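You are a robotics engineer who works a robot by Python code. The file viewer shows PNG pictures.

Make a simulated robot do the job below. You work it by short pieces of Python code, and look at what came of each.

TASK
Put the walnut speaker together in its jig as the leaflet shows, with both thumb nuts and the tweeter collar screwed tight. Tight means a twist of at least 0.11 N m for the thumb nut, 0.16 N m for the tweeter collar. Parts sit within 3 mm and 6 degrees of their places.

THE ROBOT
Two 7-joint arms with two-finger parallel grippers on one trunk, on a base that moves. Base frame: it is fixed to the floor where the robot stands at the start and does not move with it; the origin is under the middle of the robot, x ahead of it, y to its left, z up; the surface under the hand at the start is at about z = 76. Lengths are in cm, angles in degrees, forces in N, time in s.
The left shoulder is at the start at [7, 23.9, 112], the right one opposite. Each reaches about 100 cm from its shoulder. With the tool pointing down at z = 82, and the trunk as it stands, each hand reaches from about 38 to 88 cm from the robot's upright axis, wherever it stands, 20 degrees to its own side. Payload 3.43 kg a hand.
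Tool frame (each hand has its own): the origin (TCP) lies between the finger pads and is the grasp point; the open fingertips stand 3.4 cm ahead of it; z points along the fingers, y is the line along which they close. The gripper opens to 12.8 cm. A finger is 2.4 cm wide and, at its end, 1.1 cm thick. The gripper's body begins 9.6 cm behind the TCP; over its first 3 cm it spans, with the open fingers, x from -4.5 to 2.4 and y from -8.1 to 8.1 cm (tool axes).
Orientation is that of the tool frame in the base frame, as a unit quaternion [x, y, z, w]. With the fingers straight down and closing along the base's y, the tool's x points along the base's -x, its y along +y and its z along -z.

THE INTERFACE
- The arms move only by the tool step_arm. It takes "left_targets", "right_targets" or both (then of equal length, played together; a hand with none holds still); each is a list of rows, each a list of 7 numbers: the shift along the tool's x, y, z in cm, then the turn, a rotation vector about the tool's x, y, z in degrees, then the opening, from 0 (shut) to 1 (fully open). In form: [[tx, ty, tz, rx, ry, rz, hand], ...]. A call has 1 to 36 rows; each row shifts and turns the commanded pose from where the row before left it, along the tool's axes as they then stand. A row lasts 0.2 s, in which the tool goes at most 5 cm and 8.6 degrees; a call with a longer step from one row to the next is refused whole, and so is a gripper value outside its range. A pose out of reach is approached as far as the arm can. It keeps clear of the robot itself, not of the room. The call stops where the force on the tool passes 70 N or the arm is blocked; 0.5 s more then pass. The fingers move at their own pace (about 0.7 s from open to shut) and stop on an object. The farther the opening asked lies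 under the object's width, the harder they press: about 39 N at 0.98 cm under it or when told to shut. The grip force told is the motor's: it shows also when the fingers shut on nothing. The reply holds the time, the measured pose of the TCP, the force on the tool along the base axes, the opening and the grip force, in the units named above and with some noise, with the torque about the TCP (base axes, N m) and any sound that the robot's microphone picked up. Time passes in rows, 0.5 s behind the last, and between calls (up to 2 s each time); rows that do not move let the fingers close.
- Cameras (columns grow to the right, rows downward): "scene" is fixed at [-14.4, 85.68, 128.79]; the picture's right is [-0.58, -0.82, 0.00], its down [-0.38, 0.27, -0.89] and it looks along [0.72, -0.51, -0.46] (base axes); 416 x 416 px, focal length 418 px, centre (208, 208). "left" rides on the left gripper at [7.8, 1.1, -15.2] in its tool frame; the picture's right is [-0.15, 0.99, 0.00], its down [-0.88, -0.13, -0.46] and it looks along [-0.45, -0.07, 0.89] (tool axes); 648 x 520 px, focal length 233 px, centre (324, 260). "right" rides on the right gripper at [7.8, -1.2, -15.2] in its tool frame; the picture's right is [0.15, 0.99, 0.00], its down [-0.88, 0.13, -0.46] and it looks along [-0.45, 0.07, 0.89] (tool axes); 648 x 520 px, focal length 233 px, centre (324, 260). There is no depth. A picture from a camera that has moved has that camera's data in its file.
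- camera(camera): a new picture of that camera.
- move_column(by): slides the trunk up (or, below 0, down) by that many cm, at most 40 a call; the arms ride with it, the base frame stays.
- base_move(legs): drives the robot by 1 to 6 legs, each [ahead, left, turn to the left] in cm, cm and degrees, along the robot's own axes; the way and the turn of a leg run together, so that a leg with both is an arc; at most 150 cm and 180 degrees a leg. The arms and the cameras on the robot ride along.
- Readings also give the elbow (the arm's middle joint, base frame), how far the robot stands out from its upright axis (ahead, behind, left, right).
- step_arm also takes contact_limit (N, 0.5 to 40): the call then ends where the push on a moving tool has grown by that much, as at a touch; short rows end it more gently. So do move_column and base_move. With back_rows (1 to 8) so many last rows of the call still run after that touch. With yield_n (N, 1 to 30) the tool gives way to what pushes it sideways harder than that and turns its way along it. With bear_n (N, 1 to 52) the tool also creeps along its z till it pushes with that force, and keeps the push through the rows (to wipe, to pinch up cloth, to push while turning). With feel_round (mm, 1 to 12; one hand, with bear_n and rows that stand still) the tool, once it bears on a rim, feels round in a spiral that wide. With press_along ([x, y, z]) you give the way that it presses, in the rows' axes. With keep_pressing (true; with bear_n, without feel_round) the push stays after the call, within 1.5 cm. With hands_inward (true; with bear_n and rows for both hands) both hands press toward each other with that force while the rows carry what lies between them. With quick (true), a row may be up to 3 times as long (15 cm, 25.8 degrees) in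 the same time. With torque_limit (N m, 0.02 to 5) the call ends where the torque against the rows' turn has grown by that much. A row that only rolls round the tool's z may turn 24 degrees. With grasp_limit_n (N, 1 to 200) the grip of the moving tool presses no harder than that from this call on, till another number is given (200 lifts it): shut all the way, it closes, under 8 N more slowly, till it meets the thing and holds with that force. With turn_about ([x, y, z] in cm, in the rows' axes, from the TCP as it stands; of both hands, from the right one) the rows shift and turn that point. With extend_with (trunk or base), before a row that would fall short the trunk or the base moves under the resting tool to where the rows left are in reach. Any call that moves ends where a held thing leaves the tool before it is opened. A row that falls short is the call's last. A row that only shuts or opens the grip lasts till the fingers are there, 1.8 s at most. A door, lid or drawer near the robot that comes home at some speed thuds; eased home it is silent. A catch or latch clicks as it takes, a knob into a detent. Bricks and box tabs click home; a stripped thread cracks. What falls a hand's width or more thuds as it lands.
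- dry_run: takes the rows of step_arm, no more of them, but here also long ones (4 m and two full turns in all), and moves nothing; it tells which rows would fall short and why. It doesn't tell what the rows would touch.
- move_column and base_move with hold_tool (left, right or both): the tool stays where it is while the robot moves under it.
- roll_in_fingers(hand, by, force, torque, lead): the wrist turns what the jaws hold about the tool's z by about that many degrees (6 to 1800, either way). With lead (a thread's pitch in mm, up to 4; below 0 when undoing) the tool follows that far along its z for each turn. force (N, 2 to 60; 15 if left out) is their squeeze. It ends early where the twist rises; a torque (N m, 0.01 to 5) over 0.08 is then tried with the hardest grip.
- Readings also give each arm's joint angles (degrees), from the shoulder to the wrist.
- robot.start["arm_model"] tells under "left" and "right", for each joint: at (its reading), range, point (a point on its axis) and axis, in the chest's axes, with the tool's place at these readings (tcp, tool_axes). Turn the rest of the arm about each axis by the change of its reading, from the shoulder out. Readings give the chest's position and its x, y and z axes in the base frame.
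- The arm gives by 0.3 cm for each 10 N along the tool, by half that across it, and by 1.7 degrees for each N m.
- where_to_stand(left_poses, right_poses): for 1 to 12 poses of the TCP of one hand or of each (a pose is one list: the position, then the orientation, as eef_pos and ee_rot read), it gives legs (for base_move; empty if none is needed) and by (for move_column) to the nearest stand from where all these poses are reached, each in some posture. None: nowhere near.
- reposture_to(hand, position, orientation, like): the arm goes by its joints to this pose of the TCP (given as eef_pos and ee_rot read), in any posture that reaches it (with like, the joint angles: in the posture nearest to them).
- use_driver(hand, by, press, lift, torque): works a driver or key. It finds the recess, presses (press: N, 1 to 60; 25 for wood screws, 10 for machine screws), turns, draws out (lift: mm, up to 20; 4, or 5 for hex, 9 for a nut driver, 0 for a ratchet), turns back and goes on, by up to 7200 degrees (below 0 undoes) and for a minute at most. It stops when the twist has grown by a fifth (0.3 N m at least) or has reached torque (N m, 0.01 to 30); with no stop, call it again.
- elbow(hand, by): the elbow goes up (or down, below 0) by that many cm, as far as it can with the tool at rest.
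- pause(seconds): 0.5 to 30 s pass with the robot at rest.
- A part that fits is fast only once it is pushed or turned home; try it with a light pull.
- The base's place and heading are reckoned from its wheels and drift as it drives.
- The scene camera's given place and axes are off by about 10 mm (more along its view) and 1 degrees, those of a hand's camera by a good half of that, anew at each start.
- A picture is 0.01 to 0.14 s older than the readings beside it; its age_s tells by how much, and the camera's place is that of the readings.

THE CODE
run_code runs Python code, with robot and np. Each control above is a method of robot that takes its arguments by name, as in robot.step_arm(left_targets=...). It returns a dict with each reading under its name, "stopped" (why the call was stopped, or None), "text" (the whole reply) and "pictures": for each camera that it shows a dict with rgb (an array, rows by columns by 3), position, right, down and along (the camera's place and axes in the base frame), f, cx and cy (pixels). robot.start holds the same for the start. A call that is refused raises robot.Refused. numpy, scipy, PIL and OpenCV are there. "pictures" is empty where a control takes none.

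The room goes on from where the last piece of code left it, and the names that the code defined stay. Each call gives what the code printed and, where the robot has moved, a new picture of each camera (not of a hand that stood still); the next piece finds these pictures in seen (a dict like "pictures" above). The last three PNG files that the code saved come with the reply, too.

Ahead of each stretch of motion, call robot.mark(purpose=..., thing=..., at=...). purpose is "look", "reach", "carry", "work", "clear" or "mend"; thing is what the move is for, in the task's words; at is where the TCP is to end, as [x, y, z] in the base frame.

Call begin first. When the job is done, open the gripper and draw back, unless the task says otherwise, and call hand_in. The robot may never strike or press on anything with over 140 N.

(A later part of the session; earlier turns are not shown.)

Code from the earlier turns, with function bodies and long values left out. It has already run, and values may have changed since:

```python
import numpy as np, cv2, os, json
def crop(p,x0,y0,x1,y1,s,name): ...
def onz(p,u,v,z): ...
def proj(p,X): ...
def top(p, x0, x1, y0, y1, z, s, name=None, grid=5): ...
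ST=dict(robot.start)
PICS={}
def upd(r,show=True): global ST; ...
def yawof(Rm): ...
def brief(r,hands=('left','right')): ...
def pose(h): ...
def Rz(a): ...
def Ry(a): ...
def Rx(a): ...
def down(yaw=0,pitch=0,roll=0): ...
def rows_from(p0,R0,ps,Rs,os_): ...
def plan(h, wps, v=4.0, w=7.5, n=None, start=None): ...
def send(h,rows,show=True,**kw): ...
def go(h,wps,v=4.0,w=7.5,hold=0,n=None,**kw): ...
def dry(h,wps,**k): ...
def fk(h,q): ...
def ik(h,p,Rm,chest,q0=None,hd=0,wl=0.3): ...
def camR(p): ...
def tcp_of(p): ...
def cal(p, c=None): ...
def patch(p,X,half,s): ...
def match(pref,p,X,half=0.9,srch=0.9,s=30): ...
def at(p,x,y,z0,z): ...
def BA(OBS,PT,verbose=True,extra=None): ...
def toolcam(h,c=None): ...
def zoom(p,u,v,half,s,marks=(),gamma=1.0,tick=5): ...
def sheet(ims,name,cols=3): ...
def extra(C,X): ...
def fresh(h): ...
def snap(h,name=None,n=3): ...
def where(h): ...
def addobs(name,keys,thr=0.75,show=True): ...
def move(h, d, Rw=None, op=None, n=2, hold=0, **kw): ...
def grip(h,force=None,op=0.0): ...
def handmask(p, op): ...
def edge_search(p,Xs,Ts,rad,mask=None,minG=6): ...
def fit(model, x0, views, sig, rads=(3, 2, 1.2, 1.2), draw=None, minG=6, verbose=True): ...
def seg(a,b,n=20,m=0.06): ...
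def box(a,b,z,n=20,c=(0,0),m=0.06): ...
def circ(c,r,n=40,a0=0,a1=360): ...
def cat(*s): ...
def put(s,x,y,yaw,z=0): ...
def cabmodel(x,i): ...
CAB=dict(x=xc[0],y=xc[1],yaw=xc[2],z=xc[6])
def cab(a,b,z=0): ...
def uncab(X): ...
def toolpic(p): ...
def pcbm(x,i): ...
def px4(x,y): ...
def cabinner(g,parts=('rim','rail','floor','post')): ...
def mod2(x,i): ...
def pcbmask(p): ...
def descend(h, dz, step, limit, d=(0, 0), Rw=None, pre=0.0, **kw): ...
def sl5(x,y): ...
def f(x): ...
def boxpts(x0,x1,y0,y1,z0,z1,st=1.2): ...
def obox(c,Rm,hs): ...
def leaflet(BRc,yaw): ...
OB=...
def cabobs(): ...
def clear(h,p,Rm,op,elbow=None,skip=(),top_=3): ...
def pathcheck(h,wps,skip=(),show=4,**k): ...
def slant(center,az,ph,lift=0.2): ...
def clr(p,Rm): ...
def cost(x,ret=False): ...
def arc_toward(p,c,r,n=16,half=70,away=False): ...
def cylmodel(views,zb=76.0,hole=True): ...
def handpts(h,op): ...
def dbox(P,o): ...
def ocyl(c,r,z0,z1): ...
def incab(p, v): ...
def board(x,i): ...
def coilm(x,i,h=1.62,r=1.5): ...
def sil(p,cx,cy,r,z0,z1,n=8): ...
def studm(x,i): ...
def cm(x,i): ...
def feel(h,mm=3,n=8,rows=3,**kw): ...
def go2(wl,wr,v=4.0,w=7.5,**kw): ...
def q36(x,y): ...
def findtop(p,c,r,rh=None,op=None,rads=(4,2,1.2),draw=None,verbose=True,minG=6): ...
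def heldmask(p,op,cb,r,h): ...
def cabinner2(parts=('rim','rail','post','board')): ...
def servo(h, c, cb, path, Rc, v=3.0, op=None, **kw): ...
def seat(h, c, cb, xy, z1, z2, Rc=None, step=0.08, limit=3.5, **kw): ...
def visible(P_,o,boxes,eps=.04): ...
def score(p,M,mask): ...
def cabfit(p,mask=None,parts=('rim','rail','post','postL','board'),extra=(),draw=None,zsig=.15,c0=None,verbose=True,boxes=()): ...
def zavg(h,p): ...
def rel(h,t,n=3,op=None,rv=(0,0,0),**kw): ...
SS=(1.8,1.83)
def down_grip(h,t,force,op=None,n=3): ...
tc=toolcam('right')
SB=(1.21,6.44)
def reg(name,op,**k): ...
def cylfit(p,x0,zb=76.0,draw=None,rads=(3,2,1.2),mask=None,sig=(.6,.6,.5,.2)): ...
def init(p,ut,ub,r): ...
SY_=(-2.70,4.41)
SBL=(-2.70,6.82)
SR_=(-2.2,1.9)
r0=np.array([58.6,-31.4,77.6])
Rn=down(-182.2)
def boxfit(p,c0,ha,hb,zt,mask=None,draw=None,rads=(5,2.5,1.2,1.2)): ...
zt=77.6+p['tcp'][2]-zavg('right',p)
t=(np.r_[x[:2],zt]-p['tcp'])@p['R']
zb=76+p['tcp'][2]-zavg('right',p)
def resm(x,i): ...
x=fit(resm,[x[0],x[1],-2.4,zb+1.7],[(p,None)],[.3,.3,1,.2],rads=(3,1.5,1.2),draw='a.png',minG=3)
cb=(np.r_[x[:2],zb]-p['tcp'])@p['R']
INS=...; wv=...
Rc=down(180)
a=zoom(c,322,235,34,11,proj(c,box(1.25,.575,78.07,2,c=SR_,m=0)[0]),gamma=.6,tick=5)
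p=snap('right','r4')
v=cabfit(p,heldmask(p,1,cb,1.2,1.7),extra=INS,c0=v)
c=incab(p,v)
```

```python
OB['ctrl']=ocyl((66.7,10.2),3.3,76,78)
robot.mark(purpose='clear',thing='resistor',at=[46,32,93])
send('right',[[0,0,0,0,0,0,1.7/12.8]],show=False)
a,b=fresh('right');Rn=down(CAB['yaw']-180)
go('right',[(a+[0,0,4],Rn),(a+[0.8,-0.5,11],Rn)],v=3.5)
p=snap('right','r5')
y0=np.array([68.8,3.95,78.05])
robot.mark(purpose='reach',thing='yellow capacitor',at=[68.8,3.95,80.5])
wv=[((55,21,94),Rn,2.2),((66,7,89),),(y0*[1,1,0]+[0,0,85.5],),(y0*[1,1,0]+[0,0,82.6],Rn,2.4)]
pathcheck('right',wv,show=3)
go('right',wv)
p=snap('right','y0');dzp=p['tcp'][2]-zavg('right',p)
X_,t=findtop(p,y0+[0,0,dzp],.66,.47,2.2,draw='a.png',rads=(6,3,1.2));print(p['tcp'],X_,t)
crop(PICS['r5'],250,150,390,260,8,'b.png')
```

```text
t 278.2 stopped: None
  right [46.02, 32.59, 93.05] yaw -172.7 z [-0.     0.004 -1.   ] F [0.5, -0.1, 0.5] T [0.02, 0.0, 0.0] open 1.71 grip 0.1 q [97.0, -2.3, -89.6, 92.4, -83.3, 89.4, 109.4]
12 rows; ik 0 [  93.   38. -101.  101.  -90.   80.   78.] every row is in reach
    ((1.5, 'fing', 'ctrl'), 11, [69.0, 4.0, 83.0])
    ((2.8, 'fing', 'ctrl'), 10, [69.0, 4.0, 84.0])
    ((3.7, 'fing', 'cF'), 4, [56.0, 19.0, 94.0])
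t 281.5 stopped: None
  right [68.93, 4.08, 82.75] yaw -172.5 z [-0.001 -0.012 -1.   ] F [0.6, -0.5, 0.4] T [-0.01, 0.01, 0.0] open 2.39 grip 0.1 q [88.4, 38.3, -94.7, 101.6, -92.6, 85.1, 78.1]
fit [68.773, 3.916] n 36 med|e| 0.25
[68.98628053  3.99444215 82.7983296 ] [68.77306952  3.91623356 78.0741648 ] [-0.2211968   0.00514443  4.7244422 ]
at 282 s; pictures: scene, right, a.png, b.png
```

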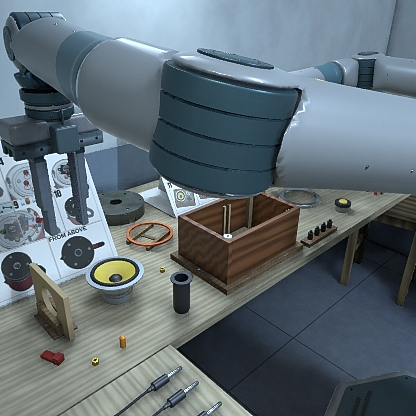

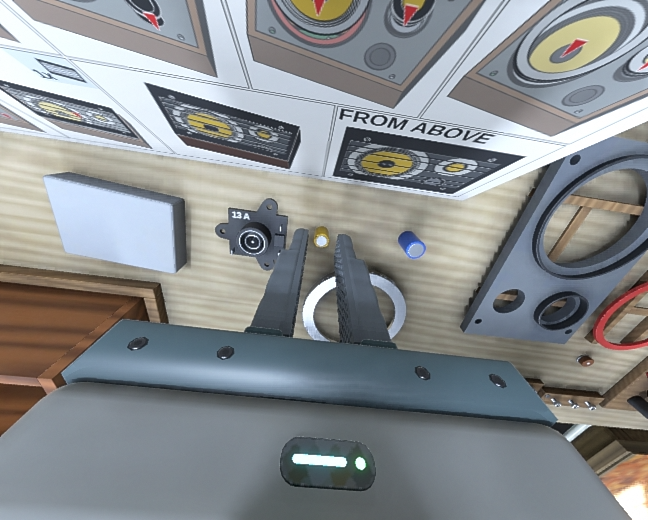

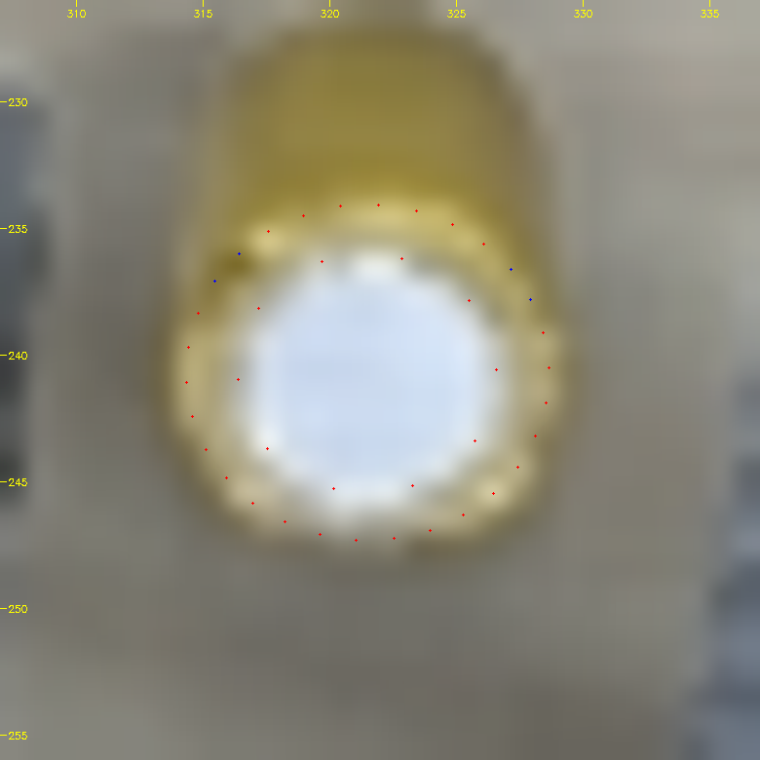

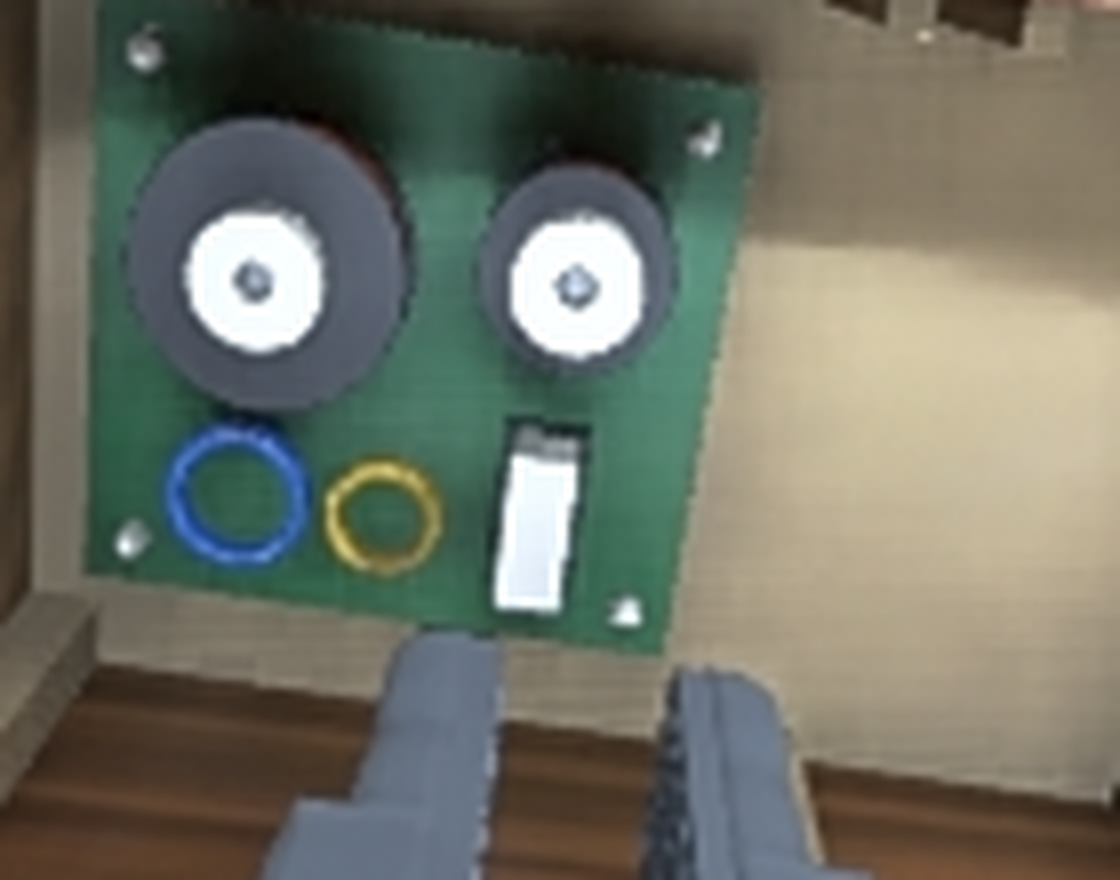

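```python
def goto_grip(h,p,X_,ztcp,Rn,force,op=None,n=3,settle=2):
    # in the picture's own frame: bring the TCP over X_ at height ztcp, then close
    tgt=np.array([X_[0],X_[1],ztcp+p['tcp'][2]-zavg(h,p)]);rows,_,_=plan(h,[(tgt,Rn,op)],v=1.5,n=n,start=(p['tcp'],p['R']))
    return send(h,rows+[[0,0,0,0,0,0,rows[-1][6]]]*settle+[[0,0,0,0,0,0,0]],grasp_limit_n=force)
def inhand(h,name,X_,r,rh,zt,op,draw='a.png'):
    p=snap(h,name);dzp=p['tcp'][2]-zavg(h,p)
    X2,t=findtop(p,[X_[0],X_[1],zt+dzp],r,rh,op,draw=draw,rads=(4,2,1.2));cb=(np.array([X2[0],X2[1],76+dzp])-p['tcp'])@p['R'];print('bottom in tool',cb.round(3));return p,cb
goto_grip('right',p,X_,80.52,Rn,22,op=2.2)
p,cb=inhand('right','y1',X_,.66,.47,78.05,1.4)
if 1.1<ST['right_opening']<1.5:
    cb[1]*=0.3;Rp=down(CAB['yaw']-180);tg=cab(*SY_,77.6)-Rp@cb
    robot.mark(purpose='carry',thing='yellow capacitor',at=tg.tolist())
    a,b=fresh('right')
    wv=[(a+[-0.3,0,5],),((62,12,92),),((51,27,94.8),Rp),(tg+[0.8,-0.8,11.5],Rp),(tg+[0,0,5.5],Rp)]
    pathcheck('right',wv,show=2)
    go('right',wv)
    INS.append(box(1.2,.5,79.35,6,c=SR_,m=.15))
    p=snap('right','y2');v=cabfit(p,heldmask(p,1.3,cb,.7,2.1),extra=INS);c=incab(p,v);print('bottom in cab',c['tcp']+c['R']@cb,c['R'][:,2],yawof(c['R']))
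    sheet([zoom(c,322,228,30,13,[*proj(c,circ((*SY_,78.26),.714,8)[0])],gamma=.7,tick=5)],'b.png',1)
```

```text
t 283.3 stopped: None
  right [68.86, 4.08, 80.61] yaw -172.4 z [-0.004  0.006 -1.   ] F [-0.1, -0.6, 0.3] T [-0.04, -0.01, 0.05] open 1.26 grip 19.2 q [85.7, 38.6, -95.4, 101.4, -94.9, 82.3, 77.9]
fit [68.682, 3.863] n 15 med|e| 0.19
bottom in tool [-0.13   0.033  4.555]
15 rows; ik 0 [  98.   -8. -100.   87.  -81.   79.  108.] every row is in reach
    ((2.2, 'fing', 'ctrl'), 0, [69.0, 4.0, 82.0])
    ((2.7, 'fing', 'cN'), 14, [45.0, 35.0, 88.0])
t 286.9 stopped: None
  right [44.38, 35.33, 87.62] yaw -172.5 z [-0.002 -0.    -1.   ] F [0.4, -1.0, -0.3] T [-0.01, -0.03, 0.0] open 1.26 grip 20.0 q [91.7, -7.1, -93.4, 88.1, -88.5, 86.4, 109.7]
fit [47.698, 31.246, 7.166, 0.148] n 500 med|e| 0.22
bottom in cab [-2.89580057  4.38254712 82.98320456] [ 1.01201782e-03  7.06629189e-04 -9.99999238e-01] -179.84918992208569
at 287 s; pictures: scene, right, a.png, b.png
```

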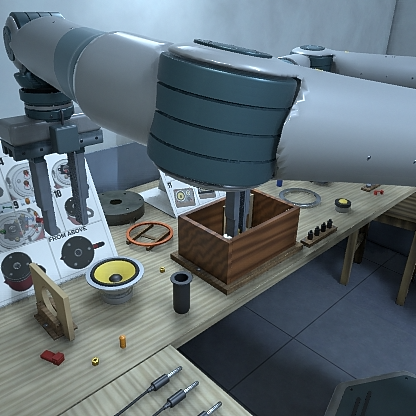

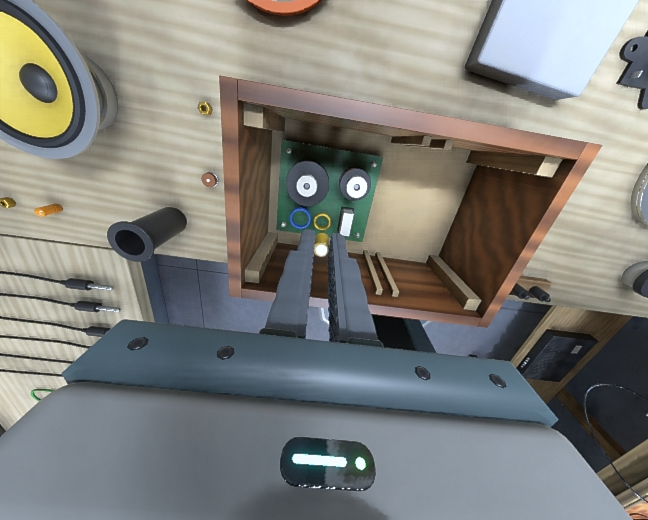

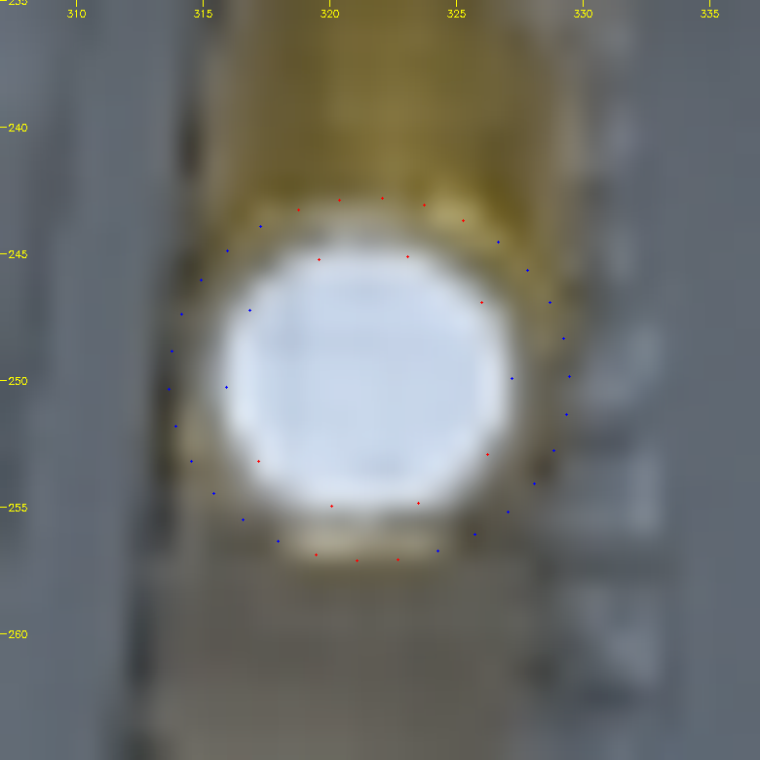

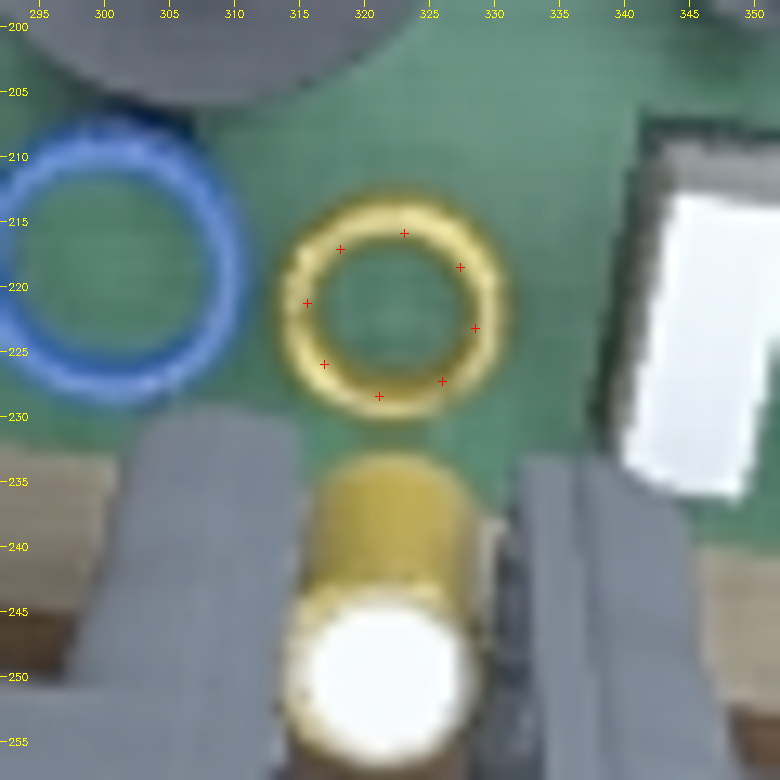

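```python
print(proj(tc,cb+[.66,0,0]))
def insert(h,c,v,cb,xy,Rc,zcheck,z1,z2,mask,name,limit=7,extra=(),parts=('rim','rail','post','postL','board'),boxes=()):
    servo(h,c,cb,[(*xy,zcheck)],Rc,v=2)
    p=snap(h,name+'a');v=cabfit(p,mask,parts=parts,extra=extra,c0=v,boxes=boxes);c=incab(p,v);print('held point in cab',(c['tcp']+c['R']@cb).round(3),c['R'][:,2].round(4),yawof(c['R']))
    r=seat(h,c,cb,xy,z1,z2,step=.08,limit=limit,Rc=Rc)
    p=snap(h,name+'b');v=cabfit(p,mask,parts=parts,extra=extra,c0=v,boxes=boxes);c2=incab(p,v);print('held point in cab',(c2['tcp']+c2['R']@cb).round(3))
    return c,c2,v,r
c,c2,v,r=insert('right',c,v,cb,SY_,Rc,79.1,78.65,77.1,heldmask(p,1.3,cb,.7,2.1),'y3',extra=INS)
sheet([zoom(q,322,238,30,12,gamma=.6) for q in(c,c2)],'b.png',2)
```

```text
[322.72473788 233.88920225]
t 288.0 stopped: None
  right [44.69, 35.55, 83.67] yaw -172.5 z [-0.002 -0.    -1.   ] F [0.0, -0.1, 0.0] T [-0.01, 0.03, 0.01] open 1.26 grip 19.1 q [88.7, -7.3, -96.0, 87.2, -91.3, 84.0, 109.1]
fit [47.554, 31.295, 7.299, 0.161] n 430 med|e| 0.29
held point in cab [-2.558  4.39  79.056] [ 1.7e-03 -1.0e-04 -1.0e+00] -179.86609188847243
t 292.2 stopped: stopped in row 19 (right hand): the force on the tool changed by as much as was asked; the commanded pose now lies on the row's line, as far along as the tool got
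  right [44.64, 35.49, 82.5] yaw -172.5 z [-0.002 -0.    -1.   ] F [0.3, -1.4, 0.2] T [0.0, 0.01, -0.02] open 1.26 grip 19.6 q [87.7, -7.5, -96.8, 86.9, -92.2, 83.3, 109.2]
['heard: snap']
fit [47.767, 31.227, 7.248, 0.191] n 405 med|e| 0.31
held point in cab [-2.731  4.413 77.765]
at 292 s; pictures: scene, right, b.png
```

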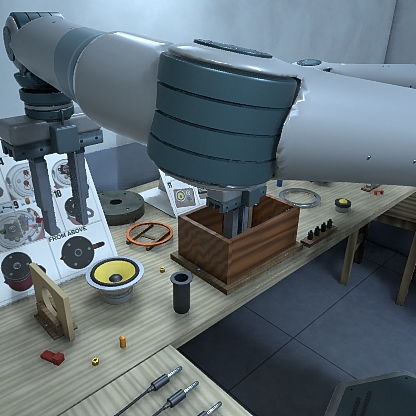

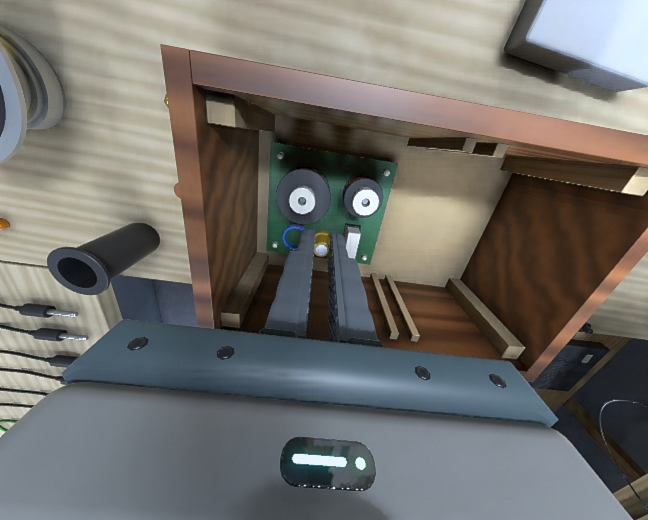

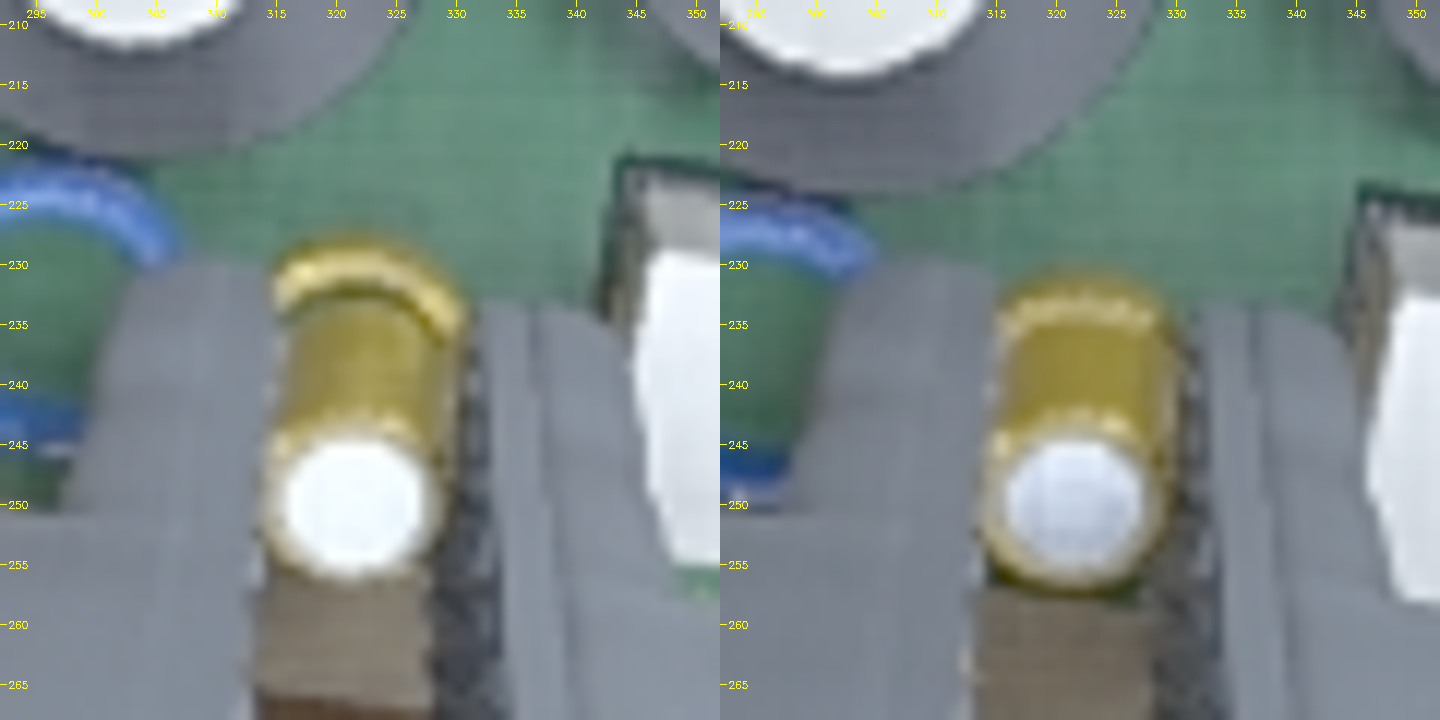

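```python
robot.mark(purpose='clear',thing='yellow capacitor',at=[45.5,34.5,93])
send('right',[[0,0,0,0,0,0,1.68/12.8]],show=False)
a,b=fresh('right')
go('right',[(a+[0,0,3.5],),(a+[1,-0.8,10.5],down(-165))],v=3.5)
p=snap('right','y4')
b0=np.array([70.5,-4.6,78.6]);Rn=down(-108)
robot.mark(purpose='reach',thing='blue capacitor',at=[70.5,-4.6,81.3])
wv=[((55,20,94),down(-140),2.6),((67.5,-1,89),down(-111)),(b0*[1,1,0]+[0,0,86],Rn),(b0*[1,1,0]+[0,0,83.2],Rn,2.8)]
pathcheck('right',wv,show=2)
go('right',wv)
p=snap('right','bl0');dzp=p['tcp'][2]-zavg('right',p)
X_,t=findtop(p,b0+[0,0,dzp],.86,.62,2.6,draw='a.png',rads=(6,3,1.2));print(p['tcp'],X_,t)
crop(PICS['y4'],250,150,390,260,8,'b.png')
```

```text
t 294.4 stopped: None
  right [45.51, 34.66, 92.91] yaw -164.8 z [ 0.002  0.002 -1.   ] F [0.5, 1.2, 1.1] T [0.0, 0.0, -0.03] open 1.68 grip 0.1 q [95.6, -5.5, -89.7, 88.3, -84.7, 89.7, 100.8]
14 rows; ik 0 [  91.   49. -100.  105.  -91.   81.    6.] every row is in reach
    ((3.3, 'fing', 'sleaf'), 13, [70.0, -5.0, 83.0])
    ((3.8, 'fing', 'cF'), 3, [52.0, 24.0, 94.0])
t 298.0 stopped: None
  right [70.45, -4.63, 83.32] yaw -108.0 z [-0.01 -0.01 -1.  ] F [-0.1, -0.1, -0.2] T [0.01, -0.02, -0.02] open 2.76 grip 0.2 q [85.6, 49.2, -92.1, 105.1, -94.0, 86.0, 6.2]
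fit [70.375, -4.747] n 28 med|e| 0.45
[70.5555422  -4.83253345 83.31343853] [70.37459109 -4.74700155 78.59671926] [ 0.07615396 -0.16623115  4.71742169]
at 298 s; pictures: scene, right, a.png, b.png
```

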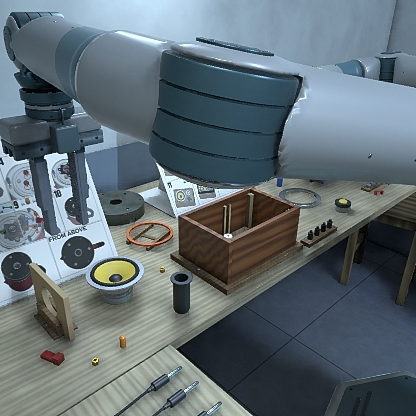

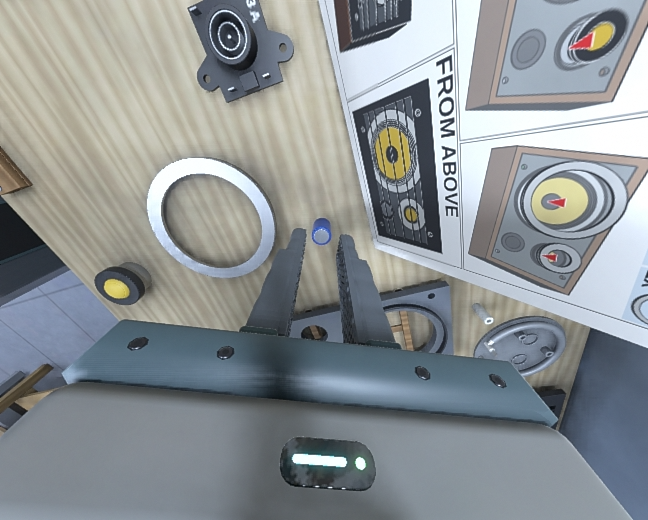

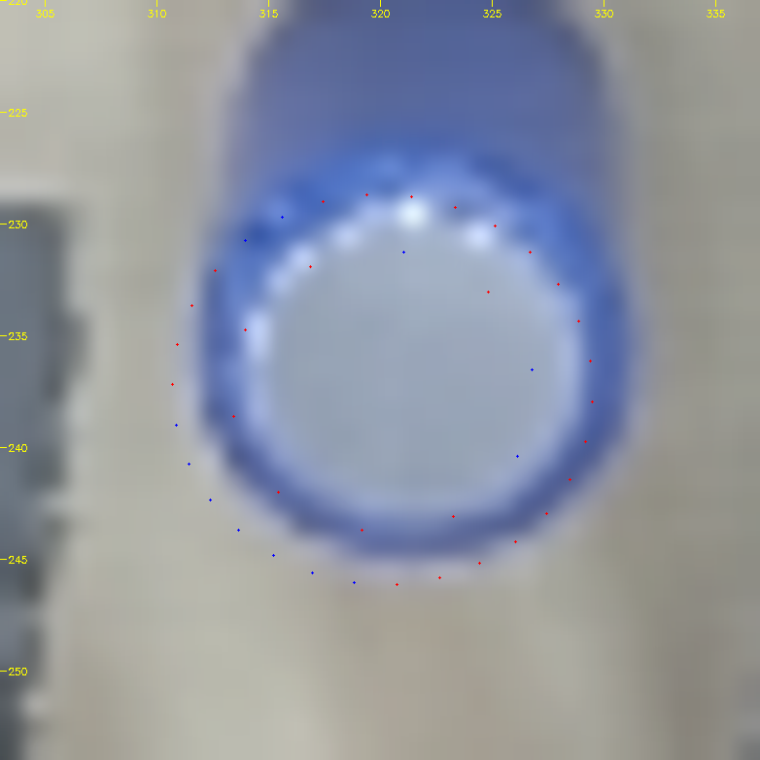

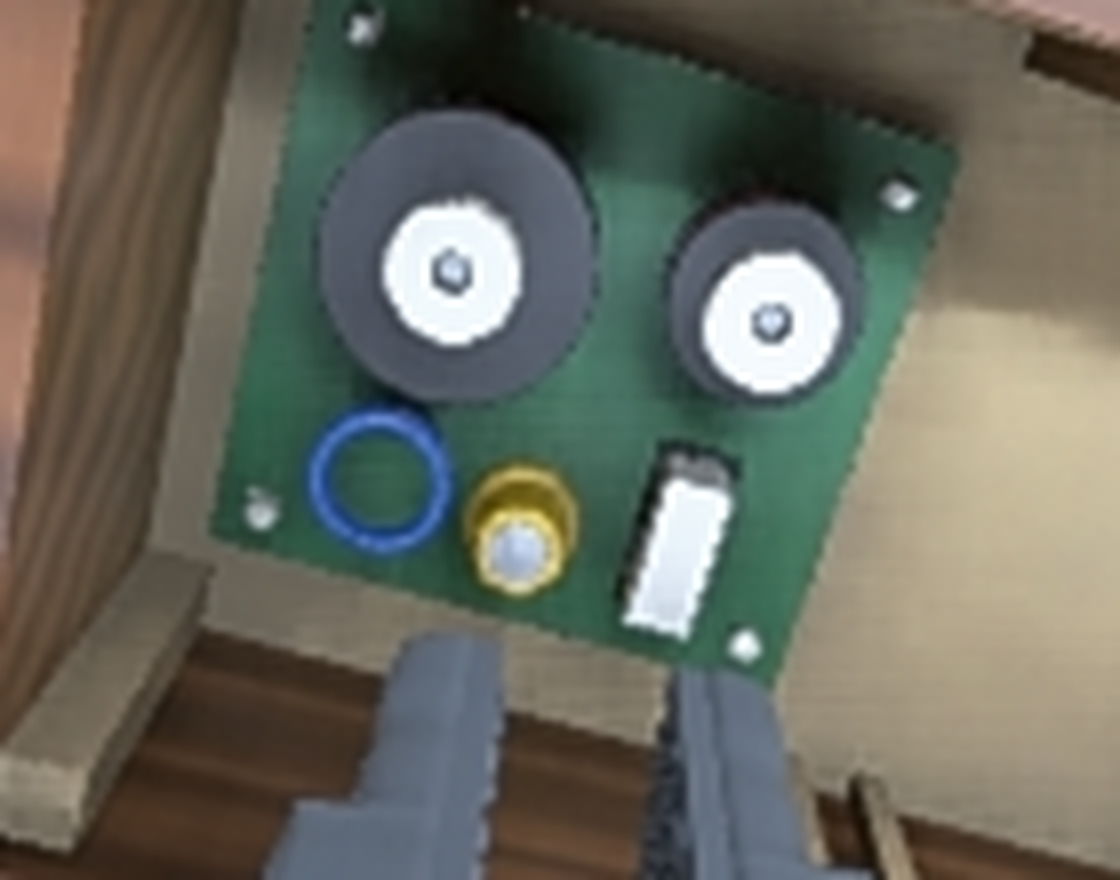

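```python
X_=onz(p,321.6,236.2,78.6+dzp)
goto_grip('right',p,X_,81.3,Rn,25,op=2.6)
p,cb=inhand('right','bl1',X_,.86,.62,78.6,1.8)
if 1.5<ST['right_opening']<1.9:
    cb[1]*=0.3;Rc=down(-112);Rp=Rz(CAB['yaw'])@Rc;tg=cab(*SBL,77.6)-Rp@cb
    robot.mark(purpose='carry',thing='blue capacitor',at=tg.tolist())
    a,b=fresh('right')
    wv=[(a+[-0.3,0,5],),((63,6,92.5),),((51,27,95.5),Rp),(tg+[0.8,-1,11.5],Rp),(tg+[0,0,5.5],Rp)]
    pathcheck('right',wv,show=2)
    go('right',wv)
    INS[4]=circ((*SY_,79.75),.47,12)
    p=snap('right','bl2');v=cabfit(p,heldmask(p,1.7,cb,.9,2.6),extra=INS);c=incab(p,v);print('bottom in cab',c['tcp']+c['R']@cb,c['R'][:,2],yawof(c['R']))
    sheet([zoom(c,322,228,30,13,[*proj(c,circ((*SBL,78.27),.91,8)[0]),proj(tc,cb+[.86,0,0]),proj(tc,cb-[0,0,2.6])],gamma=.7,tick=5)],'b.png',1)
```

```text
t 299.7 stopped: None
  right [70.38, -4.55, 81.09] yaw -107.8 z [-0.004  0.005 -1.   ] F [0.2, -0.1, 0.2] T [-0.01, -0.02, 0.06] open 1.67 grip 22.3 q [83.6, 49.2, -92.4, 105.1, -96.1, 83.7, 6.3]
fit [70.556, -4.641] n 15 med|e| 0.20
bottom in tool [-0.035  0.016  5.115]
18 rows; ik 0 [ 97. -11. -99.  82. -81.  81.  38.] every row is in reach
    ((2.1, 'fing', 'cL'), 17, [44.0, 38.0, 88.0])
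    ((2.2, 'fing', 'cL'), 16, [44.0, 38.0, 90.0])
t 303.9 stopped: None
  right [44.01, 37.75, 88.05] yaw -104.3 z [ 0.002 -0.003 -1.   ] F [0.0, 0.5, -0.1] T [0.0, -0.02, 0.01] open 1.67 grip 22.7 q [90.7, -10.5, -91.4, 82.7, -89.5, 88.6, 39.7]
fit [47.797, 31.052, 7.424, 0.101] n 307 med|e| 0.29
bottom in cab [-2.83355465  6.97569425 82.84389927] [ 0.00332125 -0.00134519 -0.99999358] -111.93311553935312
at 304 s; pictures: scene, right, a.png, b.png
```

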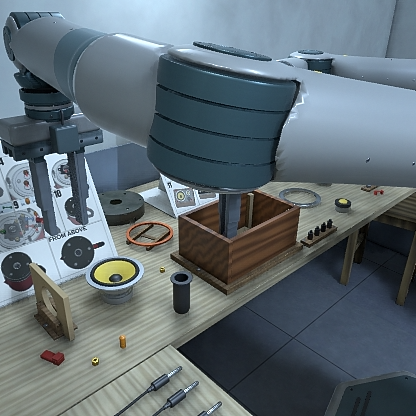

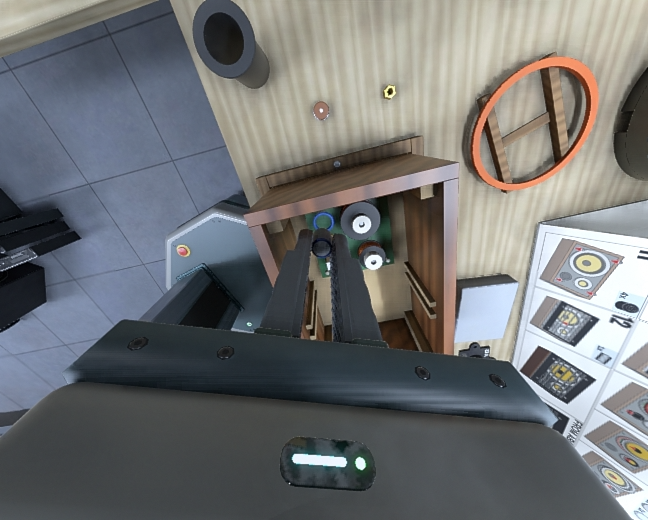

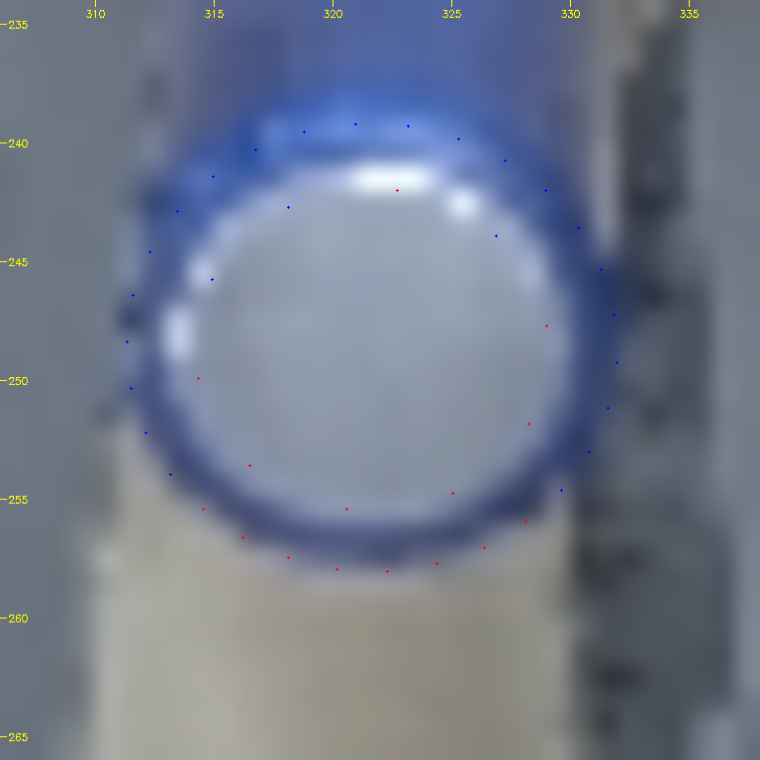

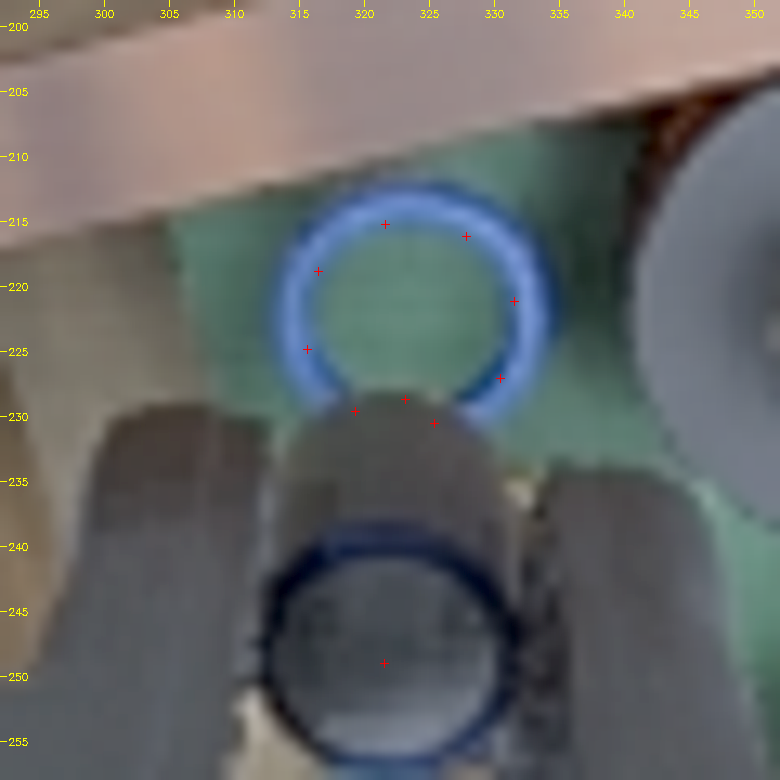

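```python
cb[0]=0.0
c,c2,v,r=insert('right',c,v,cb,SBL,Rc,79.1,78.65,77.1,heldmask(p,1.7,cb,.9,2.6),'bl3',extra=INS)
sheet([zoom(q,326,238,34,11,gamma=.5) for q in(c,c2)],'b.png',2)
```

```text
t 305.0 stopped: None
  right [44.29, 37.85, 84.15] yaw -104.3 z [ 0.002 -0.003 -1.   ] F [0.7, -0.8, -0.2] T [-0.03, 0.03, 0.01] open 1.67 grip 22.9 q [87.7, -10.4, -94.0, 82.3, -92.0, 86.2, 39.3]
fit [47.806, 31.078, 7.509, 0.132] n 233 med|e| 0.34
held point in cab [-2.622  6.929 78.991] [ 1.3e-03 -6.0e-04 -1.0e+00] -111.95860076831643
t 309.0 stopped: stopped in row 18 (right hand): the force on the tool changed by as much as was asked; the commanded pose now lies on the row's line, as far along as the tool got
  right [44.14, 37.64, 82.97] yaw -104.3 z [ 0.002 -0.006 -1.   ] F [0.0, -1.0, 0.5] T [-0.04, 0.0, -0.01] open 1.67 grip 23.1 q [86.9, -10.5, -94.8, 82.3, -92.8, 85.6, 39.5]
fit [47.876, 31.13, 7.584, 0.051] n 212 med|e| 0.39
held point in cab [-2.725  6.857 77.865]
at 309 s; pictures: scene, right, b.png
```

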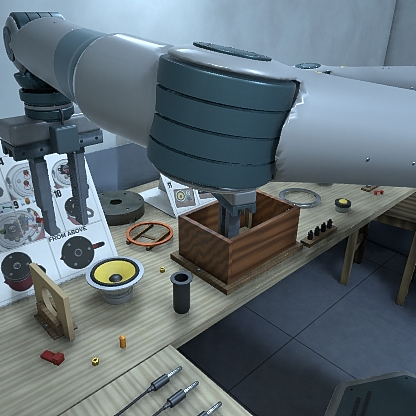

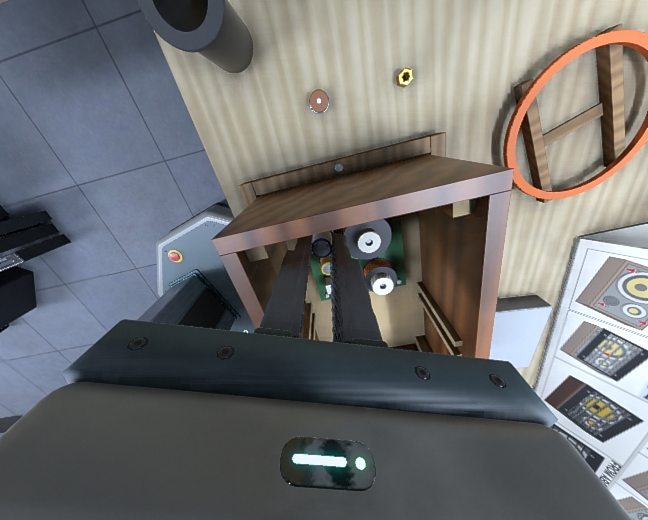

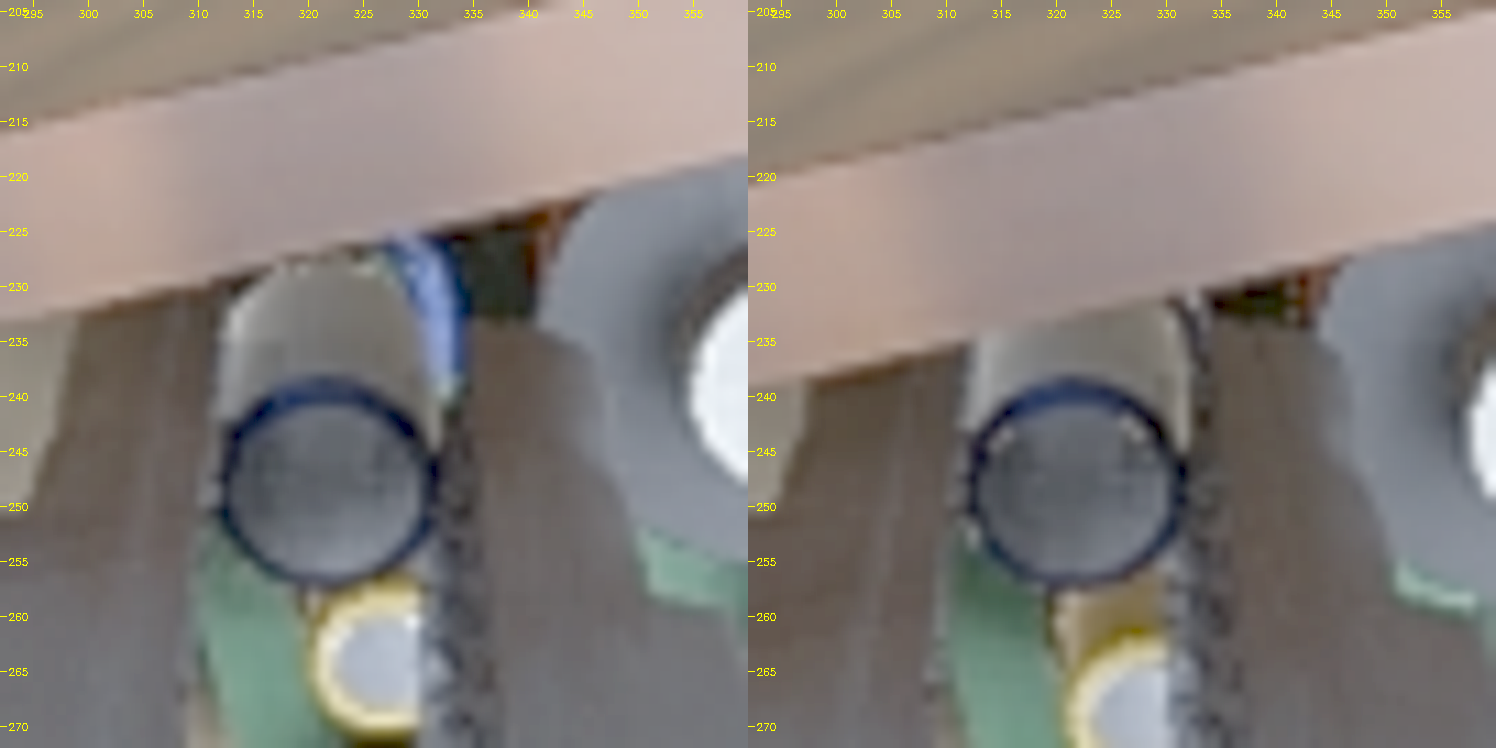

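```python
robot.mark(purpose='work',thing='blue capacitor',at=ST['right_eef_pos'])
r=send('right',[[0,0,0.1,0,0,0,0]]*4+[[0,0,0,0,0,0,0]]*3)
print([l for l in r['text'].split('\n') if 'heard' in l or 'mean' in l]);R0=pose('right')[1];print('torque in tool',R0.T@r['right_torque'],'force',R0.T@r['right_force'])
```

```text
t 310.5 stopped: None
  right [44.12, 37.63, 82.95] yaw -104.4 z [ 0.008 -0.004 -1.   ] F [-0.3, -0.7, 10.9] T [-0.07, -0.15, 0.04] open 1.67 grip 22.3 q [86.9, -10.5, -94.9, 82.3, -93.0, 85.5, 39.5]
['left_mean force: [0.15, 0.33, -0.31]', 'right_mean force: [-0.54, -1.29, 9.44]']
torque in tool [-0.16275524 -0.0302013  -0.03998268] force [ -0.77158735  -0.02112144 -10.89927552]
at 311 s; pictures: scene
```

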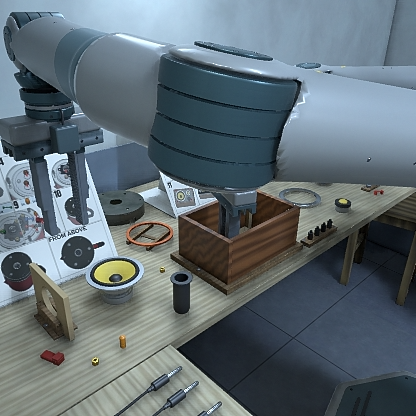

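```python
robot.mark(purpose='mend',thing='blue capacitor',at=ST['right_eef_pos'])
o=2.1/12.8
send('right',[[0,0,-0.3,0,0,0,0],[0,0,0,0,0,0,o],[0,0,-0.2,0,0,0,o],[0,0,-0.17,0,0,0,o],[0,0,0,0,0,0,o],[0,0,0,0,0,0,0]],grasp_limit_n=25)
r=descend('right',0.8,0.08,8)
R0=pose('right')[1];print('torque in tool',R0.T@r['right_torque'])
```

```text
t 312.2 stopped: None
  right [44.25, 37.76, 83.34] yaw -104.4 z [ 0.001 -0.004 -1.   ] F [-0.9, 0.7, -0.1] T [0.03, -0.04, 0.0] open 1.67 grip 23.1 q [87.0, -10.4, -94.6, 82.3, -92.6, 85.7, 39.5]
t 314.1 stopped: stopped in row 7 (right hand): the force on the tool changed by as much as was asked; the commanded pose now lies on the row's line, as far along as the tool got
  right [44.28, 37.76, 83.33] yaw -104.4 z [ 0.001 -0.004 -1.   ] F [-0.2, -0.3, 0.1] T [0.02, -0.01, -0.01] open 1.67 grip 23.2 q [87.0, -10.5, -94.7, 82.2, -92.6, 85.7, 39.4]
['heard: snap']
torque in tool [-0.00467895  0.02183757  0.01006121]
at 314 s; pictures: scene
```

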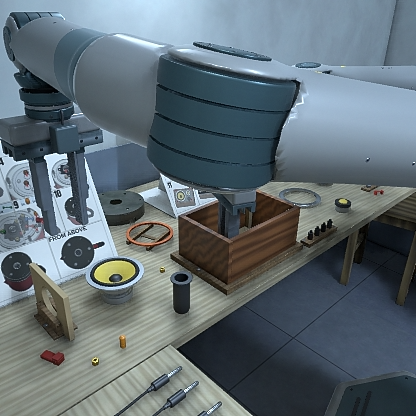

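```python
robot.mark(purpose='clear',thing='blue capacitor',at=[46,35.5,94])
send('right',[[0,0,0,0,0,0,2.3/12.8]],show=False)
a,b=fresh('right')
go('right',[(a+[0,0,3.5],),(a+[1.8,-2.2,10.8],down(-100))],v=3.5)
p=snap('right','bl4');crop(p,250,140,400,260,7,'a.png')
def slab(x,p):
    cx,cy,yaw,ha,hb,zt=x[:6];S_=[box(ha,hb,zt,12,m=.12)];o=Rz(-yaw)@(p['position']-[cx,cy,0])
    return put(cat(*S_),cx,cy,yaw)
names=['y0','y4','r5','n27','y3b'];qs=[]
for n in names:
    q=cal(PICS[n]);qs.append(q)
ims=[top(q,58,72,14,30,79.3,36,grid=1) for q in qs+[cal(PICS['pcb6'])]];sheet(ims,'b.png',3)
```

```text
t 316.2 stopped: None
  right [46.05, 35.39, 94.13] yaw -100.0 z [ 0.     0.003 -1.   ] F [0.6, -0.5, -0.8] T [0.03, 0.01, 0.0] open 2.26 grip 0.0 q [95.2, -6.2, -87.4, 86.1, -85.2, 92.1, 34.5]
at 316 s; pictures: scene, right, a.png, b.png
```

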